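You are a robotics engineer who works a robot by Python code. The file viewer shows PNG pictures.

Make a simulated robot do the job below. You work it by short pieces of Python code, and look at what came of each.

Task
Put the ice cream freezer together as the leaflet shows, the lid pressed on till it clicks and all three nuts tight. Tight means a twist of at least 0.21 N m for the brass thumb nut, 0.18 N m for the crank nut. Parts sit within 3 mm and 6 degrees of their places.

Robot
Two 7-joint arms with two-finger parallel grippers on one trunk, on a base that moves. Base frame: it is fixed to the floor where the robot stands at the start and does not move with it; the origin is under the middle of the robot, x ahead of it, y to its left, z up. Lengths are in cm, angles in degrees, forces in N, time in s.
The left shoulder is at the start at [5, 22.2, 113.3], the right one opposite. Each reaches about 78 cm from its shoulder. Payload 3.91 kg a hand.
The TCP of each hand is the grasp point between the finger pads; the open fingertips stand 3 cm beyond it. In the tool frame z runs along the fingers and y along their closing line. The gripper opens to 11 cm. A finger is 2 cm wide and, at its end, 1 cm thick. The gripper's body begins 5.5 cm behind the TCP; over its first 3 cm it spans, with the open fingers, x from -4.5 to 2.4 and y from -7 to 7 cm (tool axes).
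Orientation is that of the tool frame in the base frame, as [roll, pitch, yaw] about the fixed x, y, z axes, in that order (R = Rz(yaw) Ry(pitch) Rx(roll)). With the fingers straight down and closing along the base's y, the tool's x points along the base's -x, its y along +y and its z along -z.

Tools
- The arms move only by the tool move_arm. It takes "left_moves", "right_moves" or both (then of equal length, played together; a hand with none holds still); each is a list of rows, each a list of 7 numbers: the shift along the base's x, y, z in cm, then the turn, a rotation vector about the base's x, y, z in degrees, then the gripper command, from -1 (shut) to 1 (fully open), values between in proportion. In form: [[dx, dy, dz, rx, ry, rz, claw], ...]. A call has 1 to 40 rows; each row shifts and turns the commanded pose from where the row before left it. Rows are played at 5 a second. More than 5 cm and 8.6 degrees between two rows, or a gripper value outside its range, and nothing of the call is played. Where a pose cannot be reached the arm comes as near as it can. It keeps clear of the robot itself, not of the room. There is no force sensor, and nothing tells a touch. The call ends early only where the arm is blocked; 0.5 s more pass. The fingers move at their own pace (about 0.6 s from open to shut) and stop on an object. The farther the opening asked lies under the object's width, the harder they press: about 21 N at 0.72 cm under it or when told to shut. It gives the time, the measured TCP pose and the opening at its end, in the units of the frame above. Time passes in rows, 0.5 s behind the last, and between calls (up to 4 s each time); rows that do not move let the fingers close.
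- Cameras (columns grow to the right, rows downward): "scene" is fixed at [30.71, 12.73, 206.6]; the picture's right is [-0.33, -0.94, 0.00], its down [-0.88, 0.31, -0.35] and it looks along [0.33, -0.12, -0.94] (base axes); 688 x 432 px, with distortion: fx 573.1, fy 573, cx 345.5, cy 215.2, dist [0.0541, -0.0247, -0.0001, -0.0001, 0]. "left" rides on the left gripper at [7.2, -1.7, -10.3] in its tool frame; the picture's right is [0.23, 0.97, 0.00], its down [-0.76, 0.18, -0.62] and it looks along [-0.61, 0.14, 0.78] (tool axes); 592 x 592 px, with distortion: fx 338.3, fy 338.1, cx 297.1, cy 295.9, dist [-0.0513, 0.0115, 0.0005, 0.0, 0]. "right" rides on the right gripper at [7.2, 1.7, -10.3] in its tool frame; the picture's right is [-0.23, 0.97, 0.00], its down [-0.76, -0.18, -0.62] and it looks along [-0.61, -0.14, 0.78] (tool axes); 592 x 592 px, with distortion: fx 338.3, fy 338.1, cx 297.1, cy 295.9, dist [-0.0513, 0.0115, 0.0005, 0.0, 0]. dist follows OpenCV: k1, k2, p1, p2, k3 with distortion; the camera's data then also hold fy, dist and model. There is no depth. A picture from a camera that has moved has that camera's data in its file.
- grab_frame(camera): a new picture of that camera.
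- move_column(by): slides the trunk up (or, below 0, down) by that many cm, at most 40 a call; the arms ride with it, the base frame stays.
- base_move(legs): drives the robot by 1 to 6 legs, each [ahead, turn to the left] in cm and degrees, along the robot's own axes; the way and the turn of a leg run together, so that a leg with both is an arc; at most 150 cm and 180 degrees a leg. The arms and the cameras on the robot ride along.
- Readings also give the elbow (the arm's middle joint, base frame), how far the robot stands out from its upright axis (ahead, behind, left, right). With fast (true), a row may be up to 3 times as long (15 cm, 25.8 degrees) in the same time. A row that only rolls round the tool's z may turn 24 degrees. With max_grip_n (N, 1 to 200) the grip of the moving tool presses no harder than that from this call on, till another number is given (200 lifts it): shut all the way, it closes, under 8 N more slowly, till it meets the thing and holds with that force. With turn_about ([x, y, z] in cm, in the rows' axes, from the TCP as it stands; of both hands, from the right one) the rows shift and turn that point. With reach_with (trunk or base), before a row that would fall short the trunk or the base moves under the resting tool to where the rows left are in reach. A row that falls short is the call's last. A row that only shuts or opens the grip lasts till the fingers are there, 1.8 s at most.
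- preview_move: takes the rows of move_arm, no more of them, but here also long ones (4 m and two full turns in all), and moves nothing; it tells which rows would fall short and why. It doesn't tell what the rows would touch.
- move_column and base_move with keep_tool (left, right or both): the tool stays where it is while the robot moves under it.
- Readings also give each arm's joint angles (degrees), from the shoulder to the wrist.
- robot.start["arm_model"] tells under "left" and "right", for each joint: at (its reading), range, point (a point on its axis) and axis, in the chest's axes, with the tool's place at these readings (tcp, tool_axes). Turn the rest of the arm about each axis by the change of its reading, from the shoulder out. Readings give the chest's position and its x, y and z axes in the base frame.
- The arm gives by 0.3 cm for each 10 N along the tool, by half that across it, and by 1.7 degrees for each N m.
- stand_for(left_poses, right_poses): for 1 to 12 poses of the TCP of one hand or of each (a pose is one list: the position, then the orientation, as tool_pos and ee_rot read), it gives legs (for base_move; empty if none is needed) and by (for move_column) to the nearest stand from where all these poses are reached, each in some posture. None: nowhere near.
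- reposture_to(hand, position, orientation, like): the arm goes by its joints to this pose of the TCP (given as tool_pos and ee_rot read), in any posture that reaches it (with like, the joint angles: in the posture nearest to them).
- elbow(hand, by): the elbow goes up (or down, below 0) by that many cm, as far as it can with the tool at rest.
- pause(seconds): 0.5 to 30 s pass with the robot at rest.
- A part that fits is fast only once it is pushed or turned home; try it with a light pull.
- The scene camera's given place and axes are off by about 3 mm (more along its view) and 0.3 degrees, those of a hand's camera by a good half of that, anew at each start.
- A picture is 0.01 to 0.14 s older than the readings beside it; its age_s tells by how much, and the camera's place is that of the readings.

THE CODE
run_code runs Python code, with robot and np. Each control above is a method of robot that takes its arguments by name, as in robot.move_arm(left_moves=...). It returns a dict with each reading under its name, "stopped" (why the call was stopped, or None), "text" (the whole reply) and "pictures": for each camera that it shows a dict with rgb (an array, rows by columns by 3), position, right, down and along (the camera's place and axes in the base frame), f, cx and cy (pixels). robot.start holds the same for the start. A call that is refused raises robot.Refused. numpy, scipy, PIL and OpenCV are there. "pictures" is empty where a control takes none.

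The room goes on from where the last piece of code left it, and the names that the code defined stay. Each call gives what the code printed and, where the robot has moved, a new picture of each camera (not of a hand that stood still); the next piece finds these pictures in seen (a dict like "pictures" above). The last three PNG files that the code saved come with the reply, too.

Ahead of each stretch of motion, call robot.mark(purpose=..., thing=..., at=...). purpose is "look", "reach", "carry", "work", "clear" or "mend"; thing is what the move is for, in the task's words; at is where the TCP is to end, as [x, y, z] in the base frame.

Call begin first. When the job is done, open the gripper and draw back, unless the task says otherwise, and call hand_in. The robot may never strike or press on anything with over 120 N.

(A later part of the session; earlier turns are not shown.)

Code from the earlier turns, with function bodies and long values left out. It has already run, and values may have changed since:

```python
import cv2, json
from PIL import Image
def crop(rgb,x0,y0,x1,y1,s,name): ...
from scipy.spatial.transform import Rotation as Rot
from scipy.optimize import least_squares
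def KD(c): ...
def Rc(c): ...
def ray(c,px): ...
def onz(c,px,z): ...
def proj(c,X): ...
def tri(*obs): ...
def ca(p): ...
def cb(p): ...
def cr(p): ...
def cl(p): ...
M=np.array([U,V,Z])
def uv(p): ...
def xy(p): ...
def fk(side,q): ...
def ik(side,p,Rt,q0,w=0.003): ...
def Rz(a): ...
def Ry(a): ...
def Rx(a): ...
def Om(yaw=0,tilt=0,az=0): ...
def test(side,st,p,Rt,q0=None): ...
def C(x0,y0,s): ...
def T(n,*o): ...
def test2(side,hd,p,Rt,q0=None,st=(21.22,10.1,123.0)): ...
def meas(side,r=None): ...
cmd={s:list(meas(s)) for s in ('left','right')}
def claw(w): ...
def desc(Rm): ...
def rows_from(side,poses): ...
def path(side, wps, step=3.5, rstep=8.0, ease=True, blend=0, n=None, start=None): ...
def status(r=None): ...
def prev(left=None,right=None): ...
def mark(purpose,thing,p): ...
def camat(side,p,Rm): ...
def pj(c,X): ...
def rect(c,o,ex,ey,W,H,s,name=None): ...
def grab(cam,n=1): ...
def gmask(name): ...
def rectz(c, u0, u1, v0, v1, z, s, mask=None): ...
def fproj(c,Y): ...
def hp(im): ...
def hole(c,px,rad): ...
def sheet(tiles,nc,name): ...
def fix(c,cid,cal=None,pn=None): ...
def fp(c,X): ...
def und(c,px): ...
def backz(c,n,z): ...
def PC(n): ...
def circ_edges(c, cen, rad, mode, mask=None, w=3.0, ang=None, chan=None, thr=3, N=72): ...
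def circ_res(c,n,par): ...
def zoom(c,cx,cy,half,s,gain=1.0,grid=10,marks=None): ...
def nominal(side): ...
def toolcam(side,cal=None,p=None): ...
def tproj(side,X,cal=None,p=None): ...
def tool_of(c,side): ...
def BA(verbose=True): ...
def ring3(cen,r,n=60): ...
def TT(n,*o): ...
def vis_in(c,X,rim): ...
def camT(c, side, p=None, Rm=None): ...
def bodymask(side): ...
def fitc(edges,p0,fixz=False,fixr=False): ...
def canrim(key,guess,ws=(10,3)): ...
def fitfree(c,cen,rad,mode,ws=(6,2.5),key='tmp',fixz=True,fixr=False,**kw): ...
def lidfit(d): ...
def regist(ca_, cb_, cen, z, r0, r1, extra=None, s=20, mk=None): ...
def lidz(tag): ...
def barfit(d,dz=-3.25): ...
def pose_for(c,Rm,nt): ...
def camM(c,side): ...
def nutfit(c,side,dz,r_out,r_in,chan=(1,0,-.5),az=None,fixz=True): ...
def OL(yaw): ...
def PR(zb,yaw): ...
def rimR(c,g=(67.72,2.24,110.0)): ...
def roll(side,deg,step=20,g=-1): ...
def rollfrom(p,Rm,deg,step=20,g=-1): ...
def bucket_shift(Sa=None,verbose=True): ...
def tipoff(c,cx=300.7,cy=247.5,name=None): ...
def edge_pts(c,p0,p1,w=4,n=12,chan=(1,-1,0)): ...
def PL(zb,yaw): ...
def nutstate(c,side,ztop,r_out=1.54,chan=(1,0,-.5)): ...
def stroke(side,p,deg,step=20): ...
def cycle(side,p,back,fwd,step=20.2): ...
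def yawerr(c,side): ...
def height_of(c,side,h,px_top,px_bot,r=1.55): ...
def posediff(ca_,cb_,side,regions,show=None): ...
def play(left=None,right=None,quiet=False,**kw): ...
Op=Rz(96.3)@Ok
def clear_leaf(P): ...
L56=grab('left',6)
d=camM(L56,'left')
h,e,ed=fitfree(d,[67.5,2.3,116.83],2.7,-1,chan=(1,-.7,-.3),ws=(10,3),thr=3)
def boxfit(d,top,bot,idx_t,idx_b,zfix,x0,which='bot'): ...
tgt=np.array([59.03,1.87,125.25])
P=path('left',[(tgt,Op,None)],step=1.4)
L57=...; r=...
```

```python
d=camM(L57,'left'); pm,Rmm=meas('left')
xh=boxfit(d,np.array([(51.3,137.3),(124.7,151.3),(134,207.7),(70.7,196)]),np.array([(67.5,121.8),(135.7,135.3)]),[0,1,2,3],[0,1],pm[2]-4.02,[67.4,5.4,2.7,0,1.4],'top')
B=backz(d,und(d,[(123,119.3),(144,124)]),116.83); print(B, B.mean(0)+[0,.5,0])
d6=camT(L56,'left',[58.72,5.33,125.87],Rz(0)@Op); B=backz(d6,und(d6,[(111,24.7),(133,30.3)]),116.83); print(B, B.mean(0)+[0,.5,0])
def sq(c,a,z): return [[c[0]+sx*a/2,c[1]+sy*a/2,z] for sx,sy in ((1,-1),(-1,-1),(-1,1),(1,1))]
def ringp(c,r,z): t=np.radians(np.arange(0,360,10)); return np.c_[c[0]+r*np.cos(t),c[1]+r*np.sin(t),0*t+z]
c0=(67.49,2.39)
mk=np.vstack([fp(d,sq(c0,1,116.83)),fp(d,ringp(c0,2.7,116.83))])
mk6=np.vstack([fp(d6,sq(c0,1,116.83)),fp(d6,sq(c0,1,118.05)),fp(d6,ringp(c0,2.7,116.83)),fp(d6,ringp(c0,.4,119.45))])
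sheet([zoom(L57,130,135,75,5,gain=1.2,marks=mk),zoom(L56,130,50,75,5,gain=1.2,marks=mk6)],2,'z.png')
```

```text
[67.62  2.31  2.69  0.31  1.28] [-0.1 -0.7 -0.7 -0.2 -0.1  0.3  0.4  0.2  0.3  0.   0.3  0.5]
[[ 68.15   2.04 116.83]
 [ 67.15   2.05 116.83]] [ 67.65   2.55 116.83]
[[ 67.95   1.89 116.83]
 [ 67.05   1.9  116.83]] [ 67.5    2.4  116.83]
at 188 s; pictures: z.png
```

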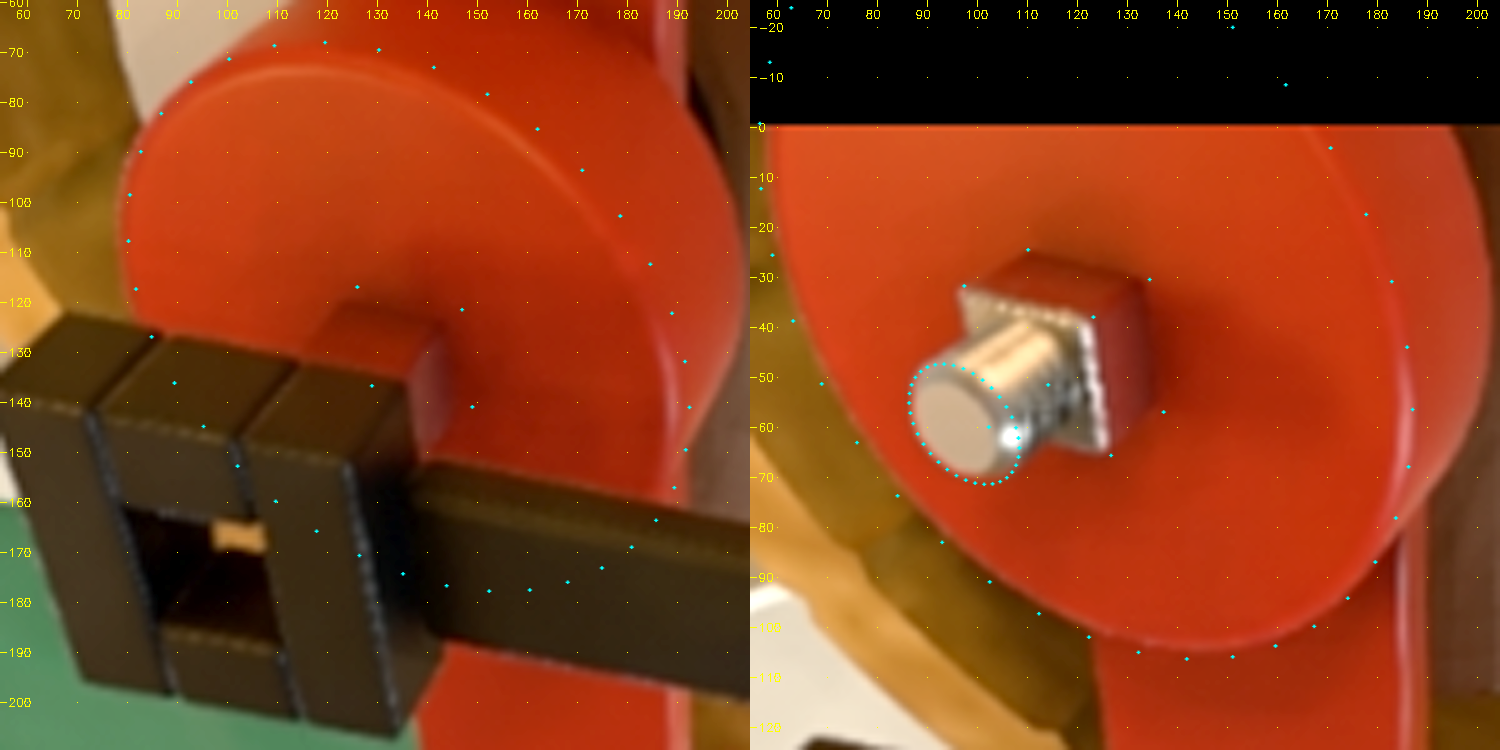

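```python
def relpose(da,db,regions,prior=(.3,.3),show=None,win=15):
    # da, db: pictures with pose guesses; returns db's corrected pose, matching features on known planes
    def g_(im):
        g=cv2.cvtColor(im,cv2.COLOR_RGB2GRAY).astype(np.float32); g=np.log(g+10); g=cv2.GaussianBlur(g,(0,0),.8)-cv2.GaussianBlur(g,(0,0),5); return np.clip(128+g*300,0,255).astype(np.uint8)
    ga,gb=g_(da['rgb']),g_(db['rgb']); yy,xx=np.mgrid[0:592,0:592]; nn=und(da,np.c_[xx.ravel(),yy.ravel()])
    Xs=[];pts=[];vis=da['rgb'].copy()
    for poly,z in regions:
        mp=fp(db,backz(da,nn,z)).reshape(592,592,2).astype(np.float32); gw=cv2.remap(gb,mp[...,0],mp[...,1],cv2.INTER_CUBIC)
        m=np.zeros_like(ga); cv2.fillPoly(m,[np.array(poly,np.int32)],255)
        p0=cv2.goodFeaturesToTrack(ga,60,.05,5,mask=m)
        p1,st_,_=cv2.calcOpticalFlowPyrLK(ga,gw,p0,None,winSize=(win,win),maxLevel=1); p2_,_,_=cv2.calcOpticalFlowPyrLK(gw,ga,p1,None,winSize=(win,win),maxLevel=1)
        ok=(st_[:,0]>0)&(np.linalg.norm(p2_-p0,axis=2)[:,0]<.2)&(np.linalg.norm(p1-p0,axis=2)[:,0]<7)
        if ok.sum()==0: continue
        print('z',z,ok.sum(),np.median(p1[ok,0]-p0[ok,0],axis=0),np.std(p1[ok,0]-p0[ok,0],axis=0))
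        Xs.append(backz(da,und(da,p0[ok,0]),z)); pts.append(fp(db,backz(da,und(da,p1[ok,0]),z)))
    Xs=np.vstack(Xs);pts=np.vstack(pts); o=uv(db['position']); R0_=np.array([db['right'],db['down'],db['along']])@M.T
    def f(x):
        Rw=Rot.from_rotvec(np.radians(x[:3])).as_matrix()
        return np.r_[(fproj(db,(Xs-o-x[3:])@Rw@R0_.T)-pts).ravel(),x[3:]/prior[0]*.2,x[:3]/prior[1]*.2]
    r_=least_squares(f,np.zeros(6)+1e-3,loss='soft_l1',f_scale=.3,x_scale=.1); sd=np.sqrt(np.diag(np.linalg.inv(r_.jac.T@r_.jac)))*.3
    print('rot',r_.x[:3],'shift',r_.x[3:],'med',np.median(abs(r_.fun)).round(2),'sd',sd); return r_.x
d6=camT(L56,'left',[58.72,5.33,125.87],Op); d7=camT(L57,'left',[59.12,1.78,125.3],Op)
regs=[([(400,20),(480,30),(500,90),(450,100),(440,40)],0),([(350,130),(405,130),(420,230),(440,300),(410,300),(370,220),(340,200)],0),
      ([(100,300),(180,310),(180,318),(100,308)],92.8),([(365,5),(378,5),(325,180),(316,180)],92.8),([(175,275),(195,275),(195,292),(175,292)],94.5),
      ([(325,10),(345,10),(335,80),(290,140),(270,125),(315,70)],110),([(148,210),(172,210),(172,232),(148,232)],115.4)]
x=relpose(d6,d7,regs)
```

```text
z 0 49 [-0.72  0.4 ] [0.09 0.08]
z 0 55 [-0.41  0.39] [0.18 0.08]
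z 92.8 7 [-0.98  0.11] [0.11 0.13]
z 94.5 3 [-1.    1.22] [0.05 0.1 ]
z 110 7 [-1.8   1.62] [0.13 0.15]
z 115.4 2 [-2.34  2.57] [0.03 0.03]
rot [-0.08  0.07 -0.04] shift [-0.08  0.02 -0.19] med 0.05 sd [0.01 0.01 0.02 0.01 0.02 0.02]
at 188 s; pictures: none, as the robot has not moved
```

```python
def adj(d,x):
    e=dict(d); Rw=Rot.from_rotvec(np.radians(x[:3])).as_matrix(); R0_=np.array([d['right'],d['down'],d['along']])@M.T
    e['position']=xy(uv(d['position'])+x[3:]); e['right'],e['down'],e['along']=R0_@Rw.T@M; return e
up=np.r_[0,0,0,0,0,.11]
d6c=adj(d6,up); d7c=adj(adj(d7,x),up)
def ortho(d,cen,z,half=3.5,s=100,gain=1.0):
    g=np.linspace(-half,half,int(2*half*s)); U,V=np.meshgrid(cen[0]-g,cen[1]-g,indexing='ij')
    mp=fp(d,np.c_[U.ravel(),V.ravel(),np.full(U.size,z)]).reshape(*U.shape,2).astype(np.float32)
    t=cv2.remap(d['rgb'],mp[...,0],mp[...,1],cv2.INTER_CUBIC); return np.ascontiguousarray((255*np.clip(t/255*gain,0,1)**(1 if gain==1 else .8)).astype(np.uint8))
def enh(t):
    g=t.astype(np.float32); g=g[...,1]+.3*g[...,0]+g[...,2]; g=np.log(g+5); g=cv2.GaussianBlur(g,(0,0),2)-cv2.GaussianBlur(g,(0,0),25); return cv2.cvtColor(np.clip(128+g*400,0,255).astype(np.uint8),cv2.COLOR_GRAY2RGB)
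ts=[]
for dd in (d6c,d7c):
    t=enh(ortho(dd,(67.55,2.43),116.83)); cv2.rectangle(t,(300,300),(400,400),(0,255,0),1); cv2.circle(t,(350,350),270,(0,255,0),1); ts.append(t)
sheet(ts,2,'z.png')
xh=boxfit(d7c,np.array([(51.3,137.3),(124.7,151.3),(134,207.7),(70.7,196)]),np.array([(67.5,121.8),(135.7,135.3)]),[0,1,2,3],[0,1],125.22-4.02,[67.4,5.4,2.7,0,1.4],'top')
```

```text
[67.55  2.32  2.69  0.37  1.28] [-0.1 -0.8 -0.8 -0.2 -0.1  0.3  0.4  0.2  0.3  0.1  0.3  0.5]
at 188 s; pictures: z.png
```

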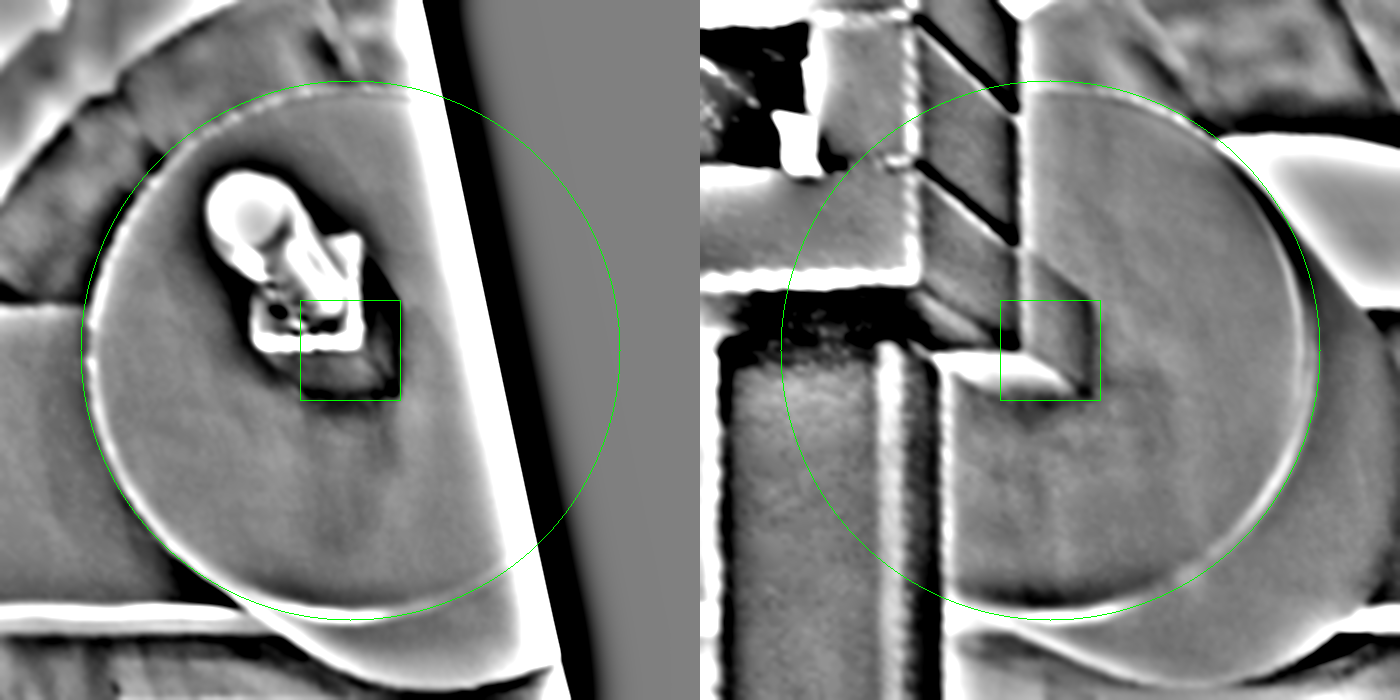

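```python
p=cmd['left'][0]+[0,.13,0]
P=[(p-[0,0,.1],Op,-1),(p-[0,0,.35],Op,-1),(p-[0,0,.75],Op,-1),(p-[0,0,1.2],Op,-1),(p-[0,0,1.55],Op,-1)]
r=play(left=P)
L58=grab('left',6); print(meas('left'))
sheet([zoom(L58,105,160,60,12,gain=2)],1,'z.png')
```

```text
left p [ 58.93   2.06 123.67] ori (89.8, 12.0, 89.0) w 2.5 err [-0.1   0.06 -0.03] [-0.  -0.2 -0.2] q [-46.6, 146.4, 73.4, 103.6, -51.7, 103.0, 10.1]
right p [ 45.94 -23.72 126.05] ori (139.8, 0.3, 31.0) w 6.91 err [-0.06  0.28  0.05] [ 0.2 -0.3 -0.2] q [130.5, 35.1, -101.2, 97.0, -55.8, 98.4, 66.6]
t 189.2 chest [ 21.21   9.99 123.29] stopped None
(array([ 58.93,   2.06, 123.67]), array([[-0.  , -1.  ,  0.  ],
       [-0.98,  0.  ,  0.21],
       [-0.21, -0.  , -0.98]]))
at 189 s; pictures: scene, left, z.png
```

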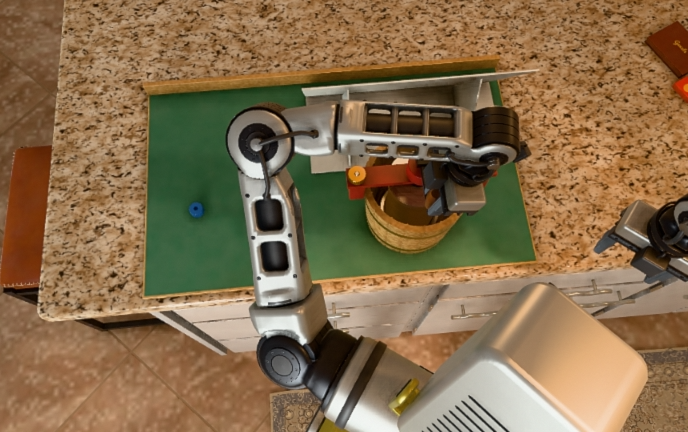

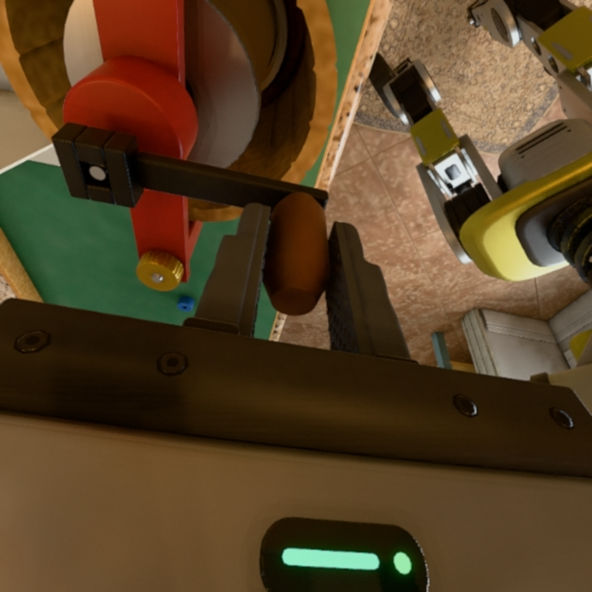

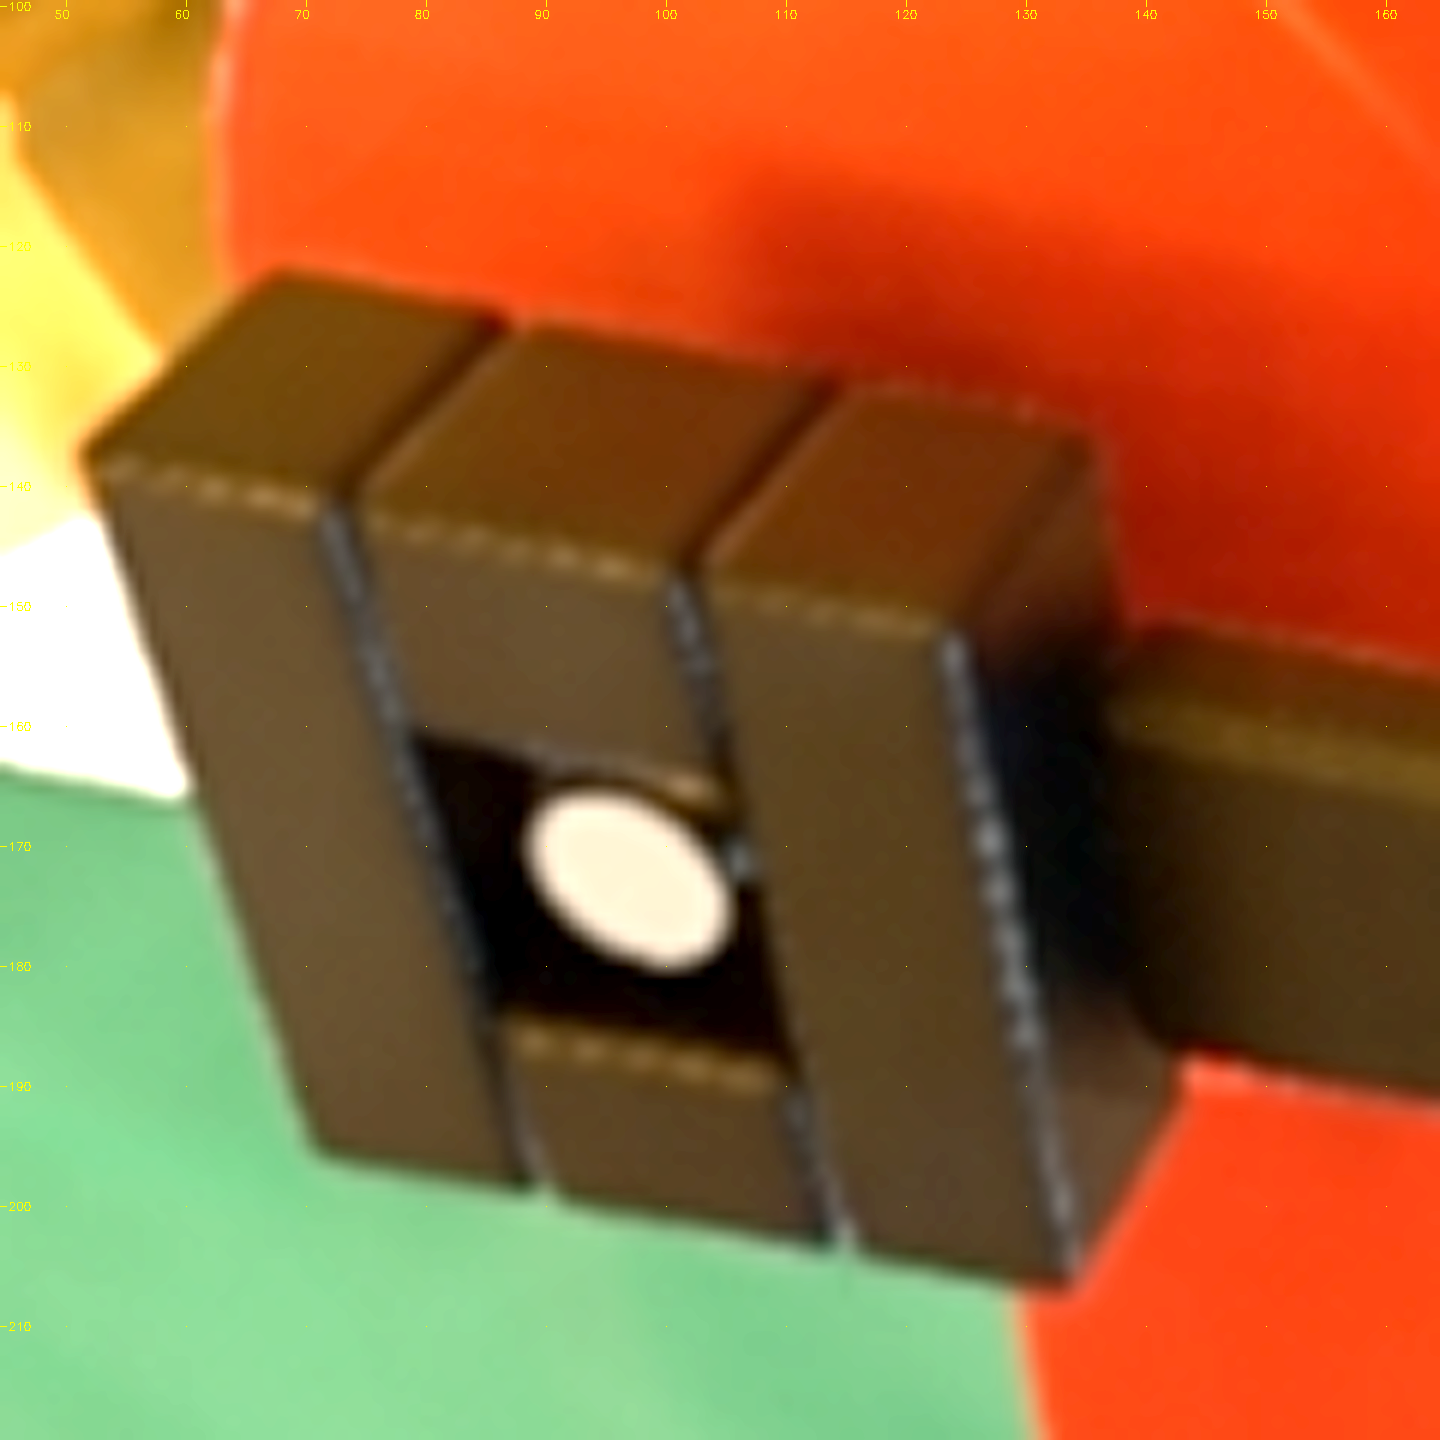

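```python
d8=camT(L58,'left')
regs7=[([(420,20),(465,20),(500,70),(500,130),(450,110),(445,60)],0),([(350,130),(405,130),(420,230),(440,300),(410,300),(370,220),(340,200)],0),
      ([(10,292),(180,318),(180,322),(10,298)],92.8),([(368,5),(382,5),(325,180),(316,180)],92.8),([(177,290),(196,290),(196,306),(177,306)],94.5),
      ([(310,10),(332,30),(330,90),(300,160),(265,165),(305,80)],110),([(152,254),(176,254),(176,276),(152,276)],115.4)]
x8=relpose(d7c,d8,regs7); d8c=adj(d8,x8)
zt=cmd['left'][0][2]+x8[5]-4.02
xh=boxfit(d8c,np.array([(51.3,137.3),(124.7,151.3),(134,207.7),(70.7,196)]),np.array([(67.5,121.8),(135.7,135.3)]),[0,1,2,3],[0,1],zt,[67.4,5.4,2.7,0,1.4],'top')
print(zt)
for z in (119.35,119.45,119.55): print(backz(d8c,und(d8c,[(97,172.8)]),z), backz(d6c,und(d6c,[(95.5,60)]),z))
print(backz(d8c,und(d8c,[(78.5,160.5),(106,164.7),(110.7,189),(86.2,184.7)]),zt).mean(0))
```

```text
z 0 60 [1.8 1.3] [0.08 0.07]
z 0 60 [1.71 1.18] [0.12 0.21]
z 92.8 19 [0.85 0.9 ] [0.08 0.18]
z 94.5 4 [1.09 0.29] [0.22 0.07]
z 110 8 [0.11 0.56] [0.17 0.38]
z 115.4 2 [ 0.58 -0.14] [0.18 0.05]
rot [-0.12 -0.33 -0.15] shift [-0.13 -0.02  0.09] med 0.05 sd [0.01 0.01 0.01 0.01 0.01 0.02]
[67.54  2.51  2.71  0.39  1.28] [-0.1 -0.9 -0.9 -0.3 -0.1  0.5  0.5  0.2  0.4  0.1  0.3  0.6]
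119.77086147953227
[[ 67.71   2.7  119.35]] [[ 67.67   2.5  119.35]]
[[ 67.65   2.63 119.45]] [[ 67.62   2.46 119.45]]
[[ 67.59   2.55 119.55]] [[ 67.57   2.42 119.55]]
[ 67.55   2.52 119.77]
at 189 s; pictures: none, as the robot has not moved
```

```python
p=cmd['left'][0].copy()
P=[(p-[0,0,.2],Op,-1),(p-[0,0,.45],Op,-1),(p-[0,0,.7],Op,-1)]
r=play(left=P)
L59=grab('left',6); print(meas('left'))
sheet([zoom(L58,105,160,60,6,gain=2),zoom(L59,105,160,60,6,gain=2)],2,'z.png')
```

```text
left p [ 58.83   1.94 123.43] ori (89.8, 12.1, 87.0) w 2.52 err [-0.2  -0.06  0.43] [ 0.1 -0.7 -0.2] q [-46.6, 146.5, 73.1, 104.2, -52.1, 102.3, 10.4]
right p [ 45.83 -23.85 126.02] ori (139.8, 0.3, 31.0) w 6.91 err [-0.17  0.15  0.02] [ 0.2 -0.3 -0.2] q [130.5, 35.1, -101.2, 97.1, -55.8, 98.4, 66.6]
t 190.1 chest [ 21.11  10.09 123.25] stopped None
(array([ 58.83,   1.94, 123.43]), array([[-0.  , -1.  ,  0.01],
       [-0.98,  0.  ,  0.21],
       [-0.21, -0.01, -0.98]]))
at 190 s; pictures: scene, left, z.png
```

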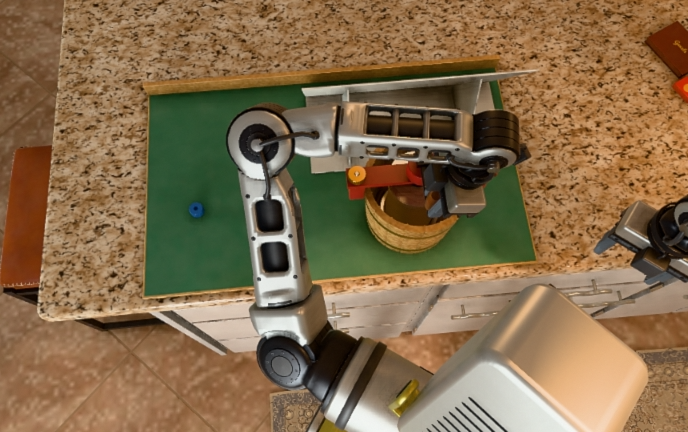

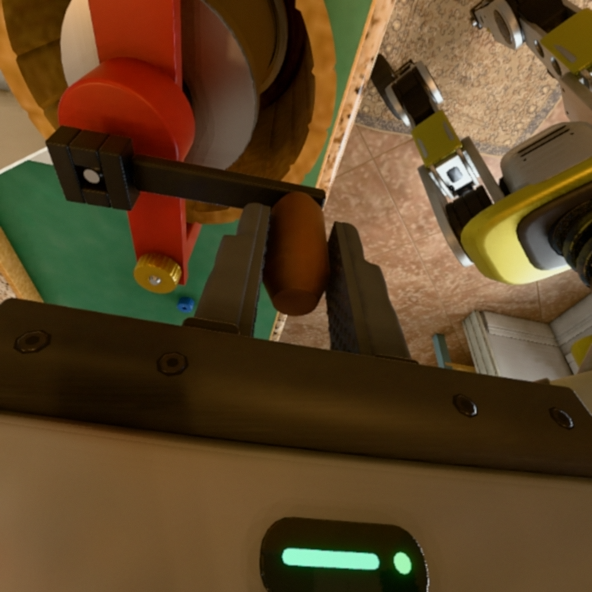

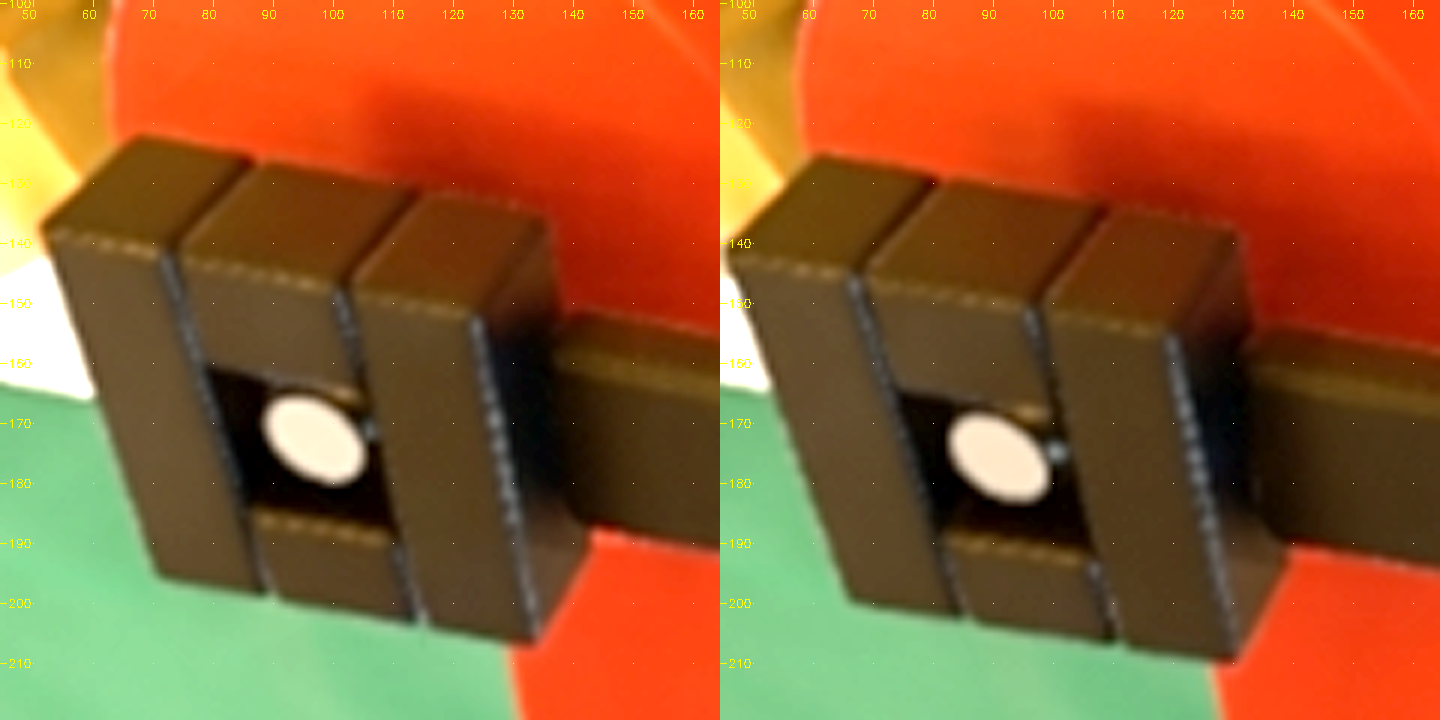

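```python
p=cmd['left'][0].copy()
P=[(p+[0,0,.35],Op,-1),(p+[0,-.06,.42],Op,-1),(p+[0,-.13,.42],Op,-1),(p+[0,-.13,.35],Op,-1)]
r=play(left=P)
L60=grab('left',6); print(meas('left'),cmd['left'][0])
sheet([zoom(L58,105,160,60,6,gain=2),zoom(L60,105,160,60,6,gain=2)],2,'z.png')
```

```text
left p [ 58.91   2.01 123.48] ori (90.2, 12.3, 90.0) w 2.47 err [-0.12  0.14  0.13] [0.3 0.  0.2] q [-46.7, 146.7, 73.0, 103.4, -51.5, 102.7, 10.1]
right p [ 46.01 -23.83 126.06] ori (139.8, 0.3, 31.0) w 6.91 err [0.01 0.17 0.06] [ 0.2 -0.3 -0.2] q [130.5, 35.1, -101.2, 97.0, -55.8, 98.5, 66.5]
t 191.1 chest [ 21.13  10.11 123.27] stopped None
(array([ 58.91,   2.01, 123.48]), array([[ 0.  , -1.  , -0.  ],
       [-0.98, -0.  ,  0.21],
       [-0.21, -0.  , -0.98]])) [ 59.03   1.87 123.35]
at 191 s; pictures: scene, z.png
```

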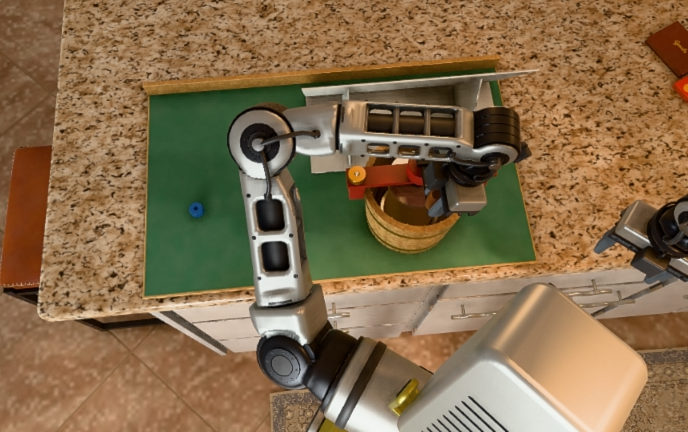

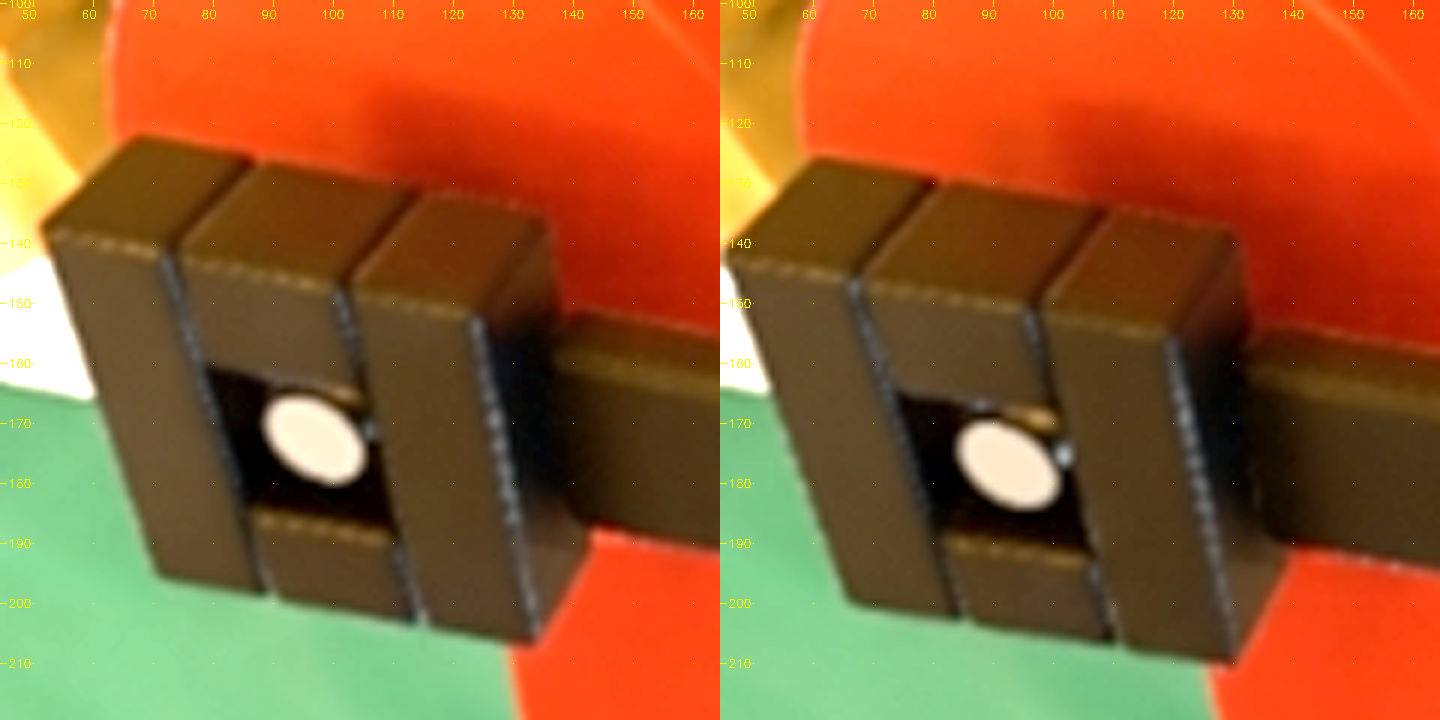

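```python
def grid(t,half,s=100,step=.2):
    n=t.shape[0]
    for k in np.arange(-half,half+.01,step):
        q=int(round((half-k)*s)); 
        if 0<=q<n:
            cv2.line(t,(q,0),(q,8),(0,255,0)); cv2.line(t,(0,q),(8,q),(0,255,0)); cv2.putText(t,'%.1f'%k,(q-12,20),0,.35,(0,255,0)); cv2.putText(t,'%.1f'%k,(10,q+4),0,.35,(0,255,0))
            for k2 in np.arange(-half,half+.01,step):
                q2=int(round((half-k2)*s))
                if 0<=q2<n: t[q,q2]=(0,255,0)
    return t
t1=grid(ortho(d6c,(67.24-.3,5.89-.4),121.96,half=2.2,s=180,gain=3.5),2.2,180)
t2=grid(ortho(d6c,(67.55,2.43),118.1,half=2.2,s=180,gain=1),2.2,180)
sheet([t1,t2],2,'z.png'); print(uv(d6c['position']))
```

```text
[ 60.24  -3.1  134.01]
at 191 s; pictures: z.png
```

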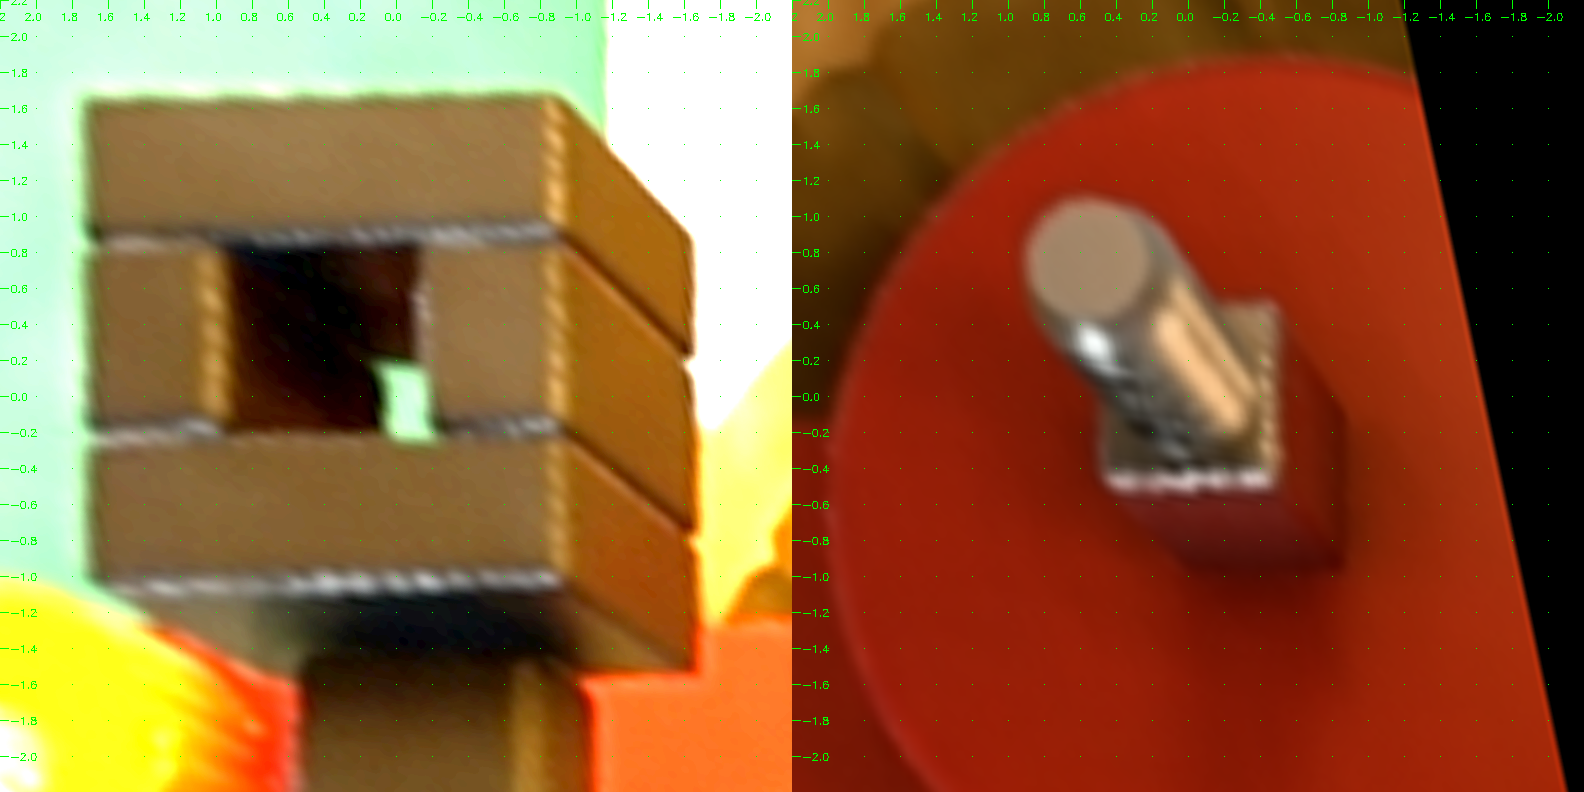

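```python
regs8=[([(420,20),(465,20),(500,70),(500,130),(450,110),(445,60)],0),([(350,130),(405,130),(420,230),(440,300),(410,300),(370,220),(340,200)],0),
      ([(10,292),(180,318),(180,322),(10,298)],92.8),([(371,5),(385,5),(328,180),(318,180)],92.8),([(177,296),(196,296),(196,312),(177,312)],94.5),
      ([(315,10),(336,30),(334,90),(304,160),(269,165),(309,80)],110),([(146,266),(172,266),(172,288),(146,288)],115.4),([(5,10),(35,10),(50,110),(35,120),(5,60)],108)][:7]
d9=camT(L59,'left',[59.03,2.0,123.0],Op); x9=relpose(d8c,d9,regs8,prior=(.5,.7)); d9c=adj(d9,x9)
d0=camT(L60,'left'); x0=relpose(d8c,d0,regs8); d0c=adj(d0,x0)
for dd in (d6c,d7c,d8c,d9c,d0c): print(uv(dd['position']))
ts=[grid(ortho(dd,(67.54,2.46),119.6,half=1.75,s=150,gain=2.5),1.75,150,.25) for dd in (d8c,d9c,d0c)]
sheet(ts,3,'z.png')
```

```text
z 0 60 [4.01 2.36] [0.13 0.08]
z 0 60 [3.08 1.81] [0.25 0.21]
z 92.8 1 [ 4.31 -2.59] [0. 0.]
z 92.8 18 [1.35 0.19] [0.1  0.62]
z 94.5 4 [ 1.82 -1.7 ] [0.14 0.07]
z 110 10 [-0.64 -1.92] [0.45 0.75]
z 115.4 3 [ 1.16 -4.91] [0.02 0.05]
rot [-0.1  -0.8  -0.06] shift [-0.35 -0.05  0.47] med 0.05 sd [0.01 0.01 0.01 0.01 0.01 0.02]
z 0 60 [-0.29 -0.41] [0.09 0.07]
z 0 60 [-0.5  -0.53] [0.13 0.05]
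z 92.8 1 [-0.91 -2.38] [0. 0.]
z 92.8 18 [-1.  -1.1] [0.15 0.28]
z 94.5 4 [-0.64 -1.52] [0.4 0.1]
z 110 12 [-1.57 -1.8 ] [0.31 0.54]
z 115.4 3 [-0.94 -2.86] [0.12 0.  ]
rot [ 0.09 -0.04  0.13] shift [-0.11 -0.04  0.21] med 0.04 sd [0.01 0.01 0.01 0.01 0.01 0.02]
[ 60.24  -3.1  134.01]
[ 60.56  -6.63 133.25]
[ 60.42  -6.45 131.82]
[ 60.2   -6.48 131.5 ]
[ 60.44  -6.6  131.58]
at 191 s; pictures: z.png
```

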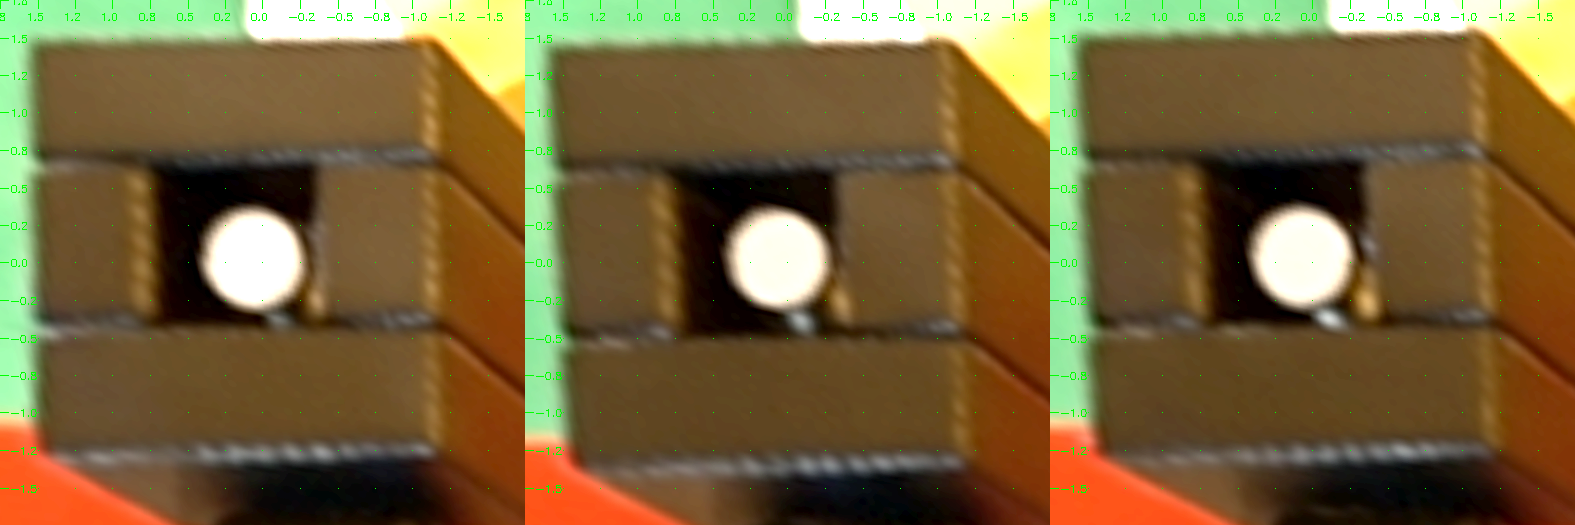

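```python
L60=grab('left',12); d0c['rgb']=L60['rgb']
def big(c,cx,cy,half=20,s=19,gain=3):
    t=zoom(c,cx,cy,half,s,gain=gain,grid=0); return t
sheet([big(L57,96,174),big(L58,96,174),big(L59,91,178),big(L60,91,178)],2,'z.png')
```

```text
at 191 s; pictures: z.png
```

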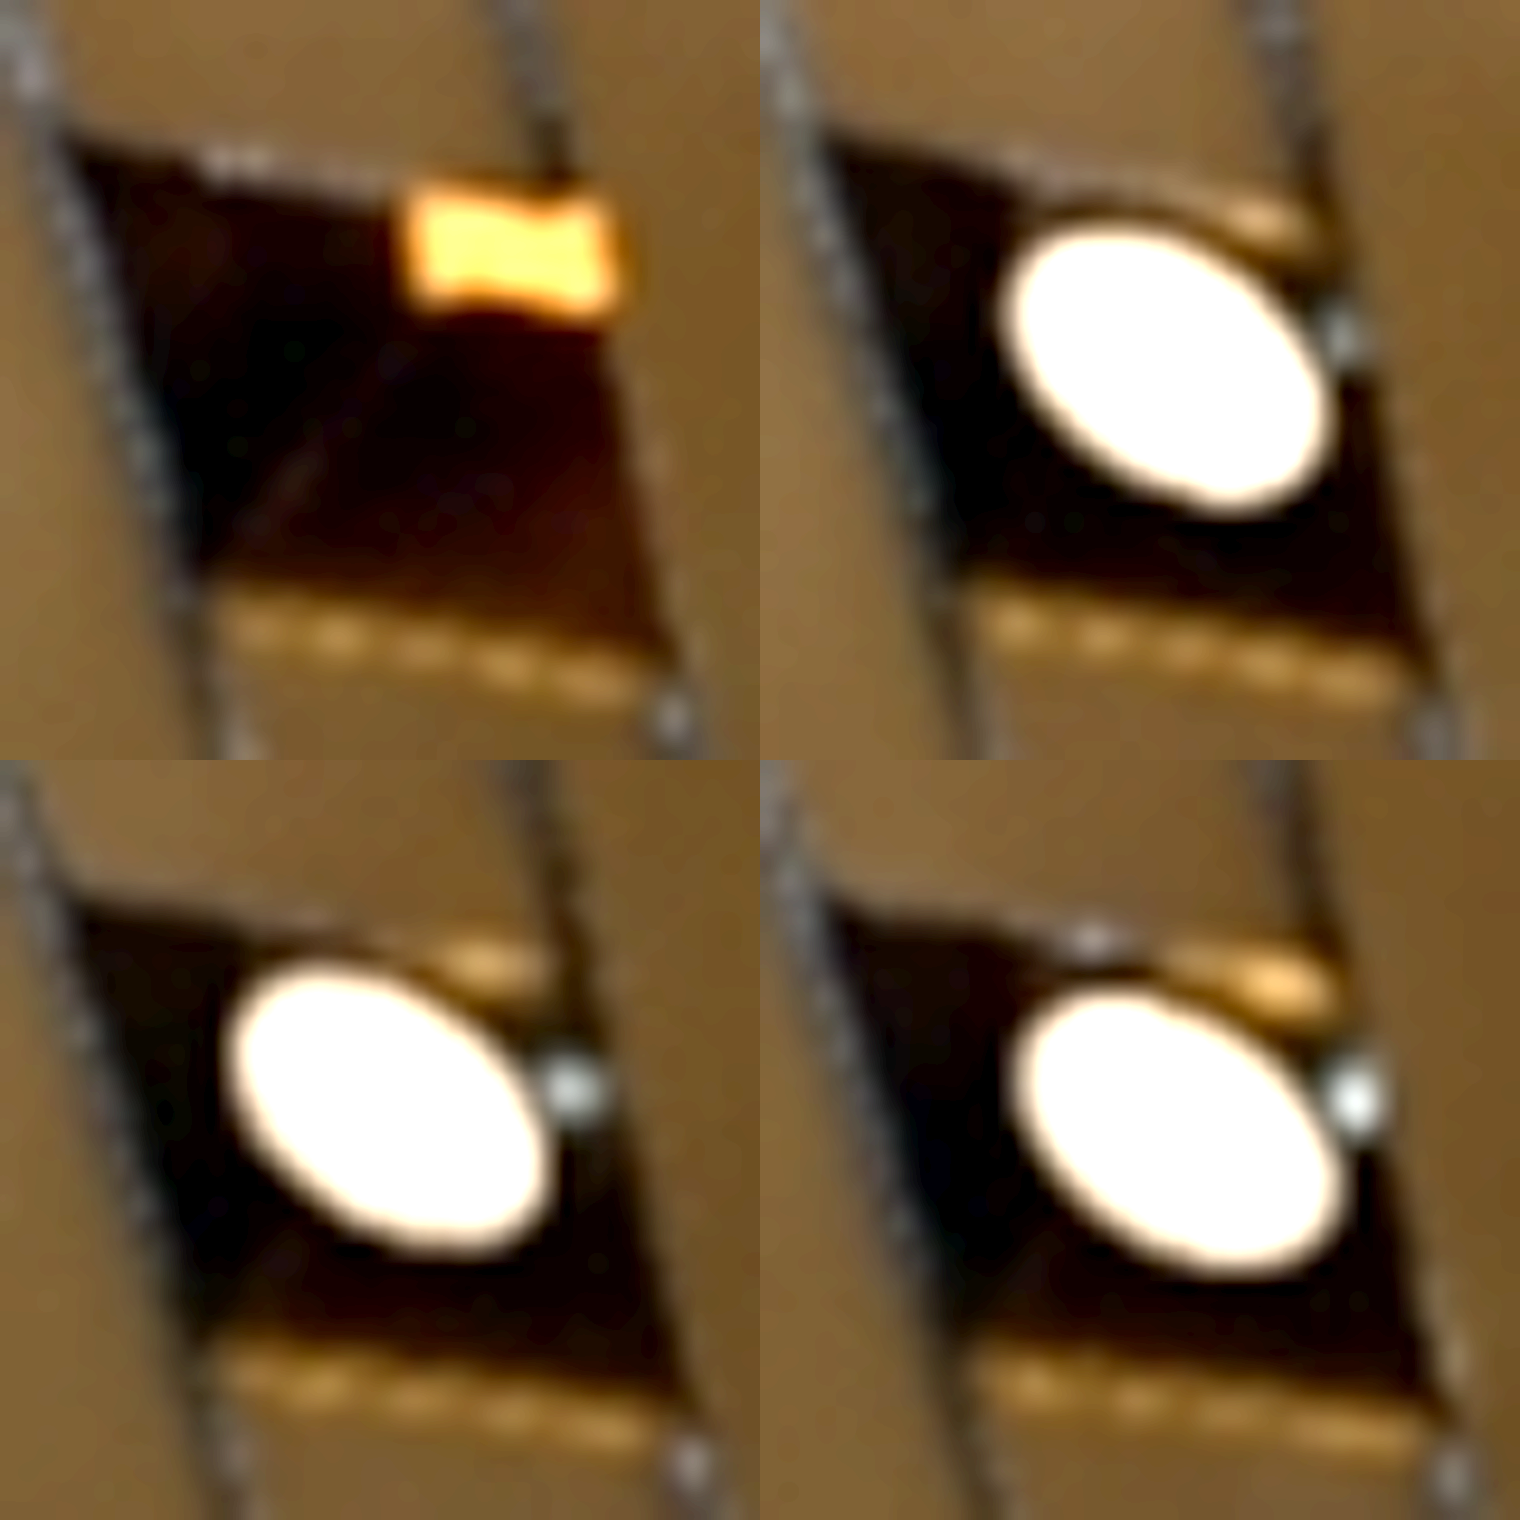

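```python
ts=[]
for dd,z in ((d0c,113.93),(d0c,116.83),(d0c,110),(d7c,113.93)):
    half=4 if z>111 else 12; s=90 if z>111 else 30
    t=ortho(dd,(67.54,2.46),z,half=half,s=s,gain=1.6); n=t.shape[0]//2
    for r_ in ((2.7,) if z>111 else (8.73,)): cv2.circle(t,(n,n),int(r_*s),(0,255,0),1,cv2.LINE_AA)
    ts.append(grid(t,half,s,.5 if z>111 else 2))
sheet(ts,2,'z.png')
print(backz(d0c,und(d0c,[(155,279.5)]),115.46))
Image.fromarray(zoom(L60,158,272,30,12,gain=1.3)).save('z2.png')
```

```text
[[ 67.35  13.62 115.46]]
at 191 s; pictures: z.png, z2.png
```

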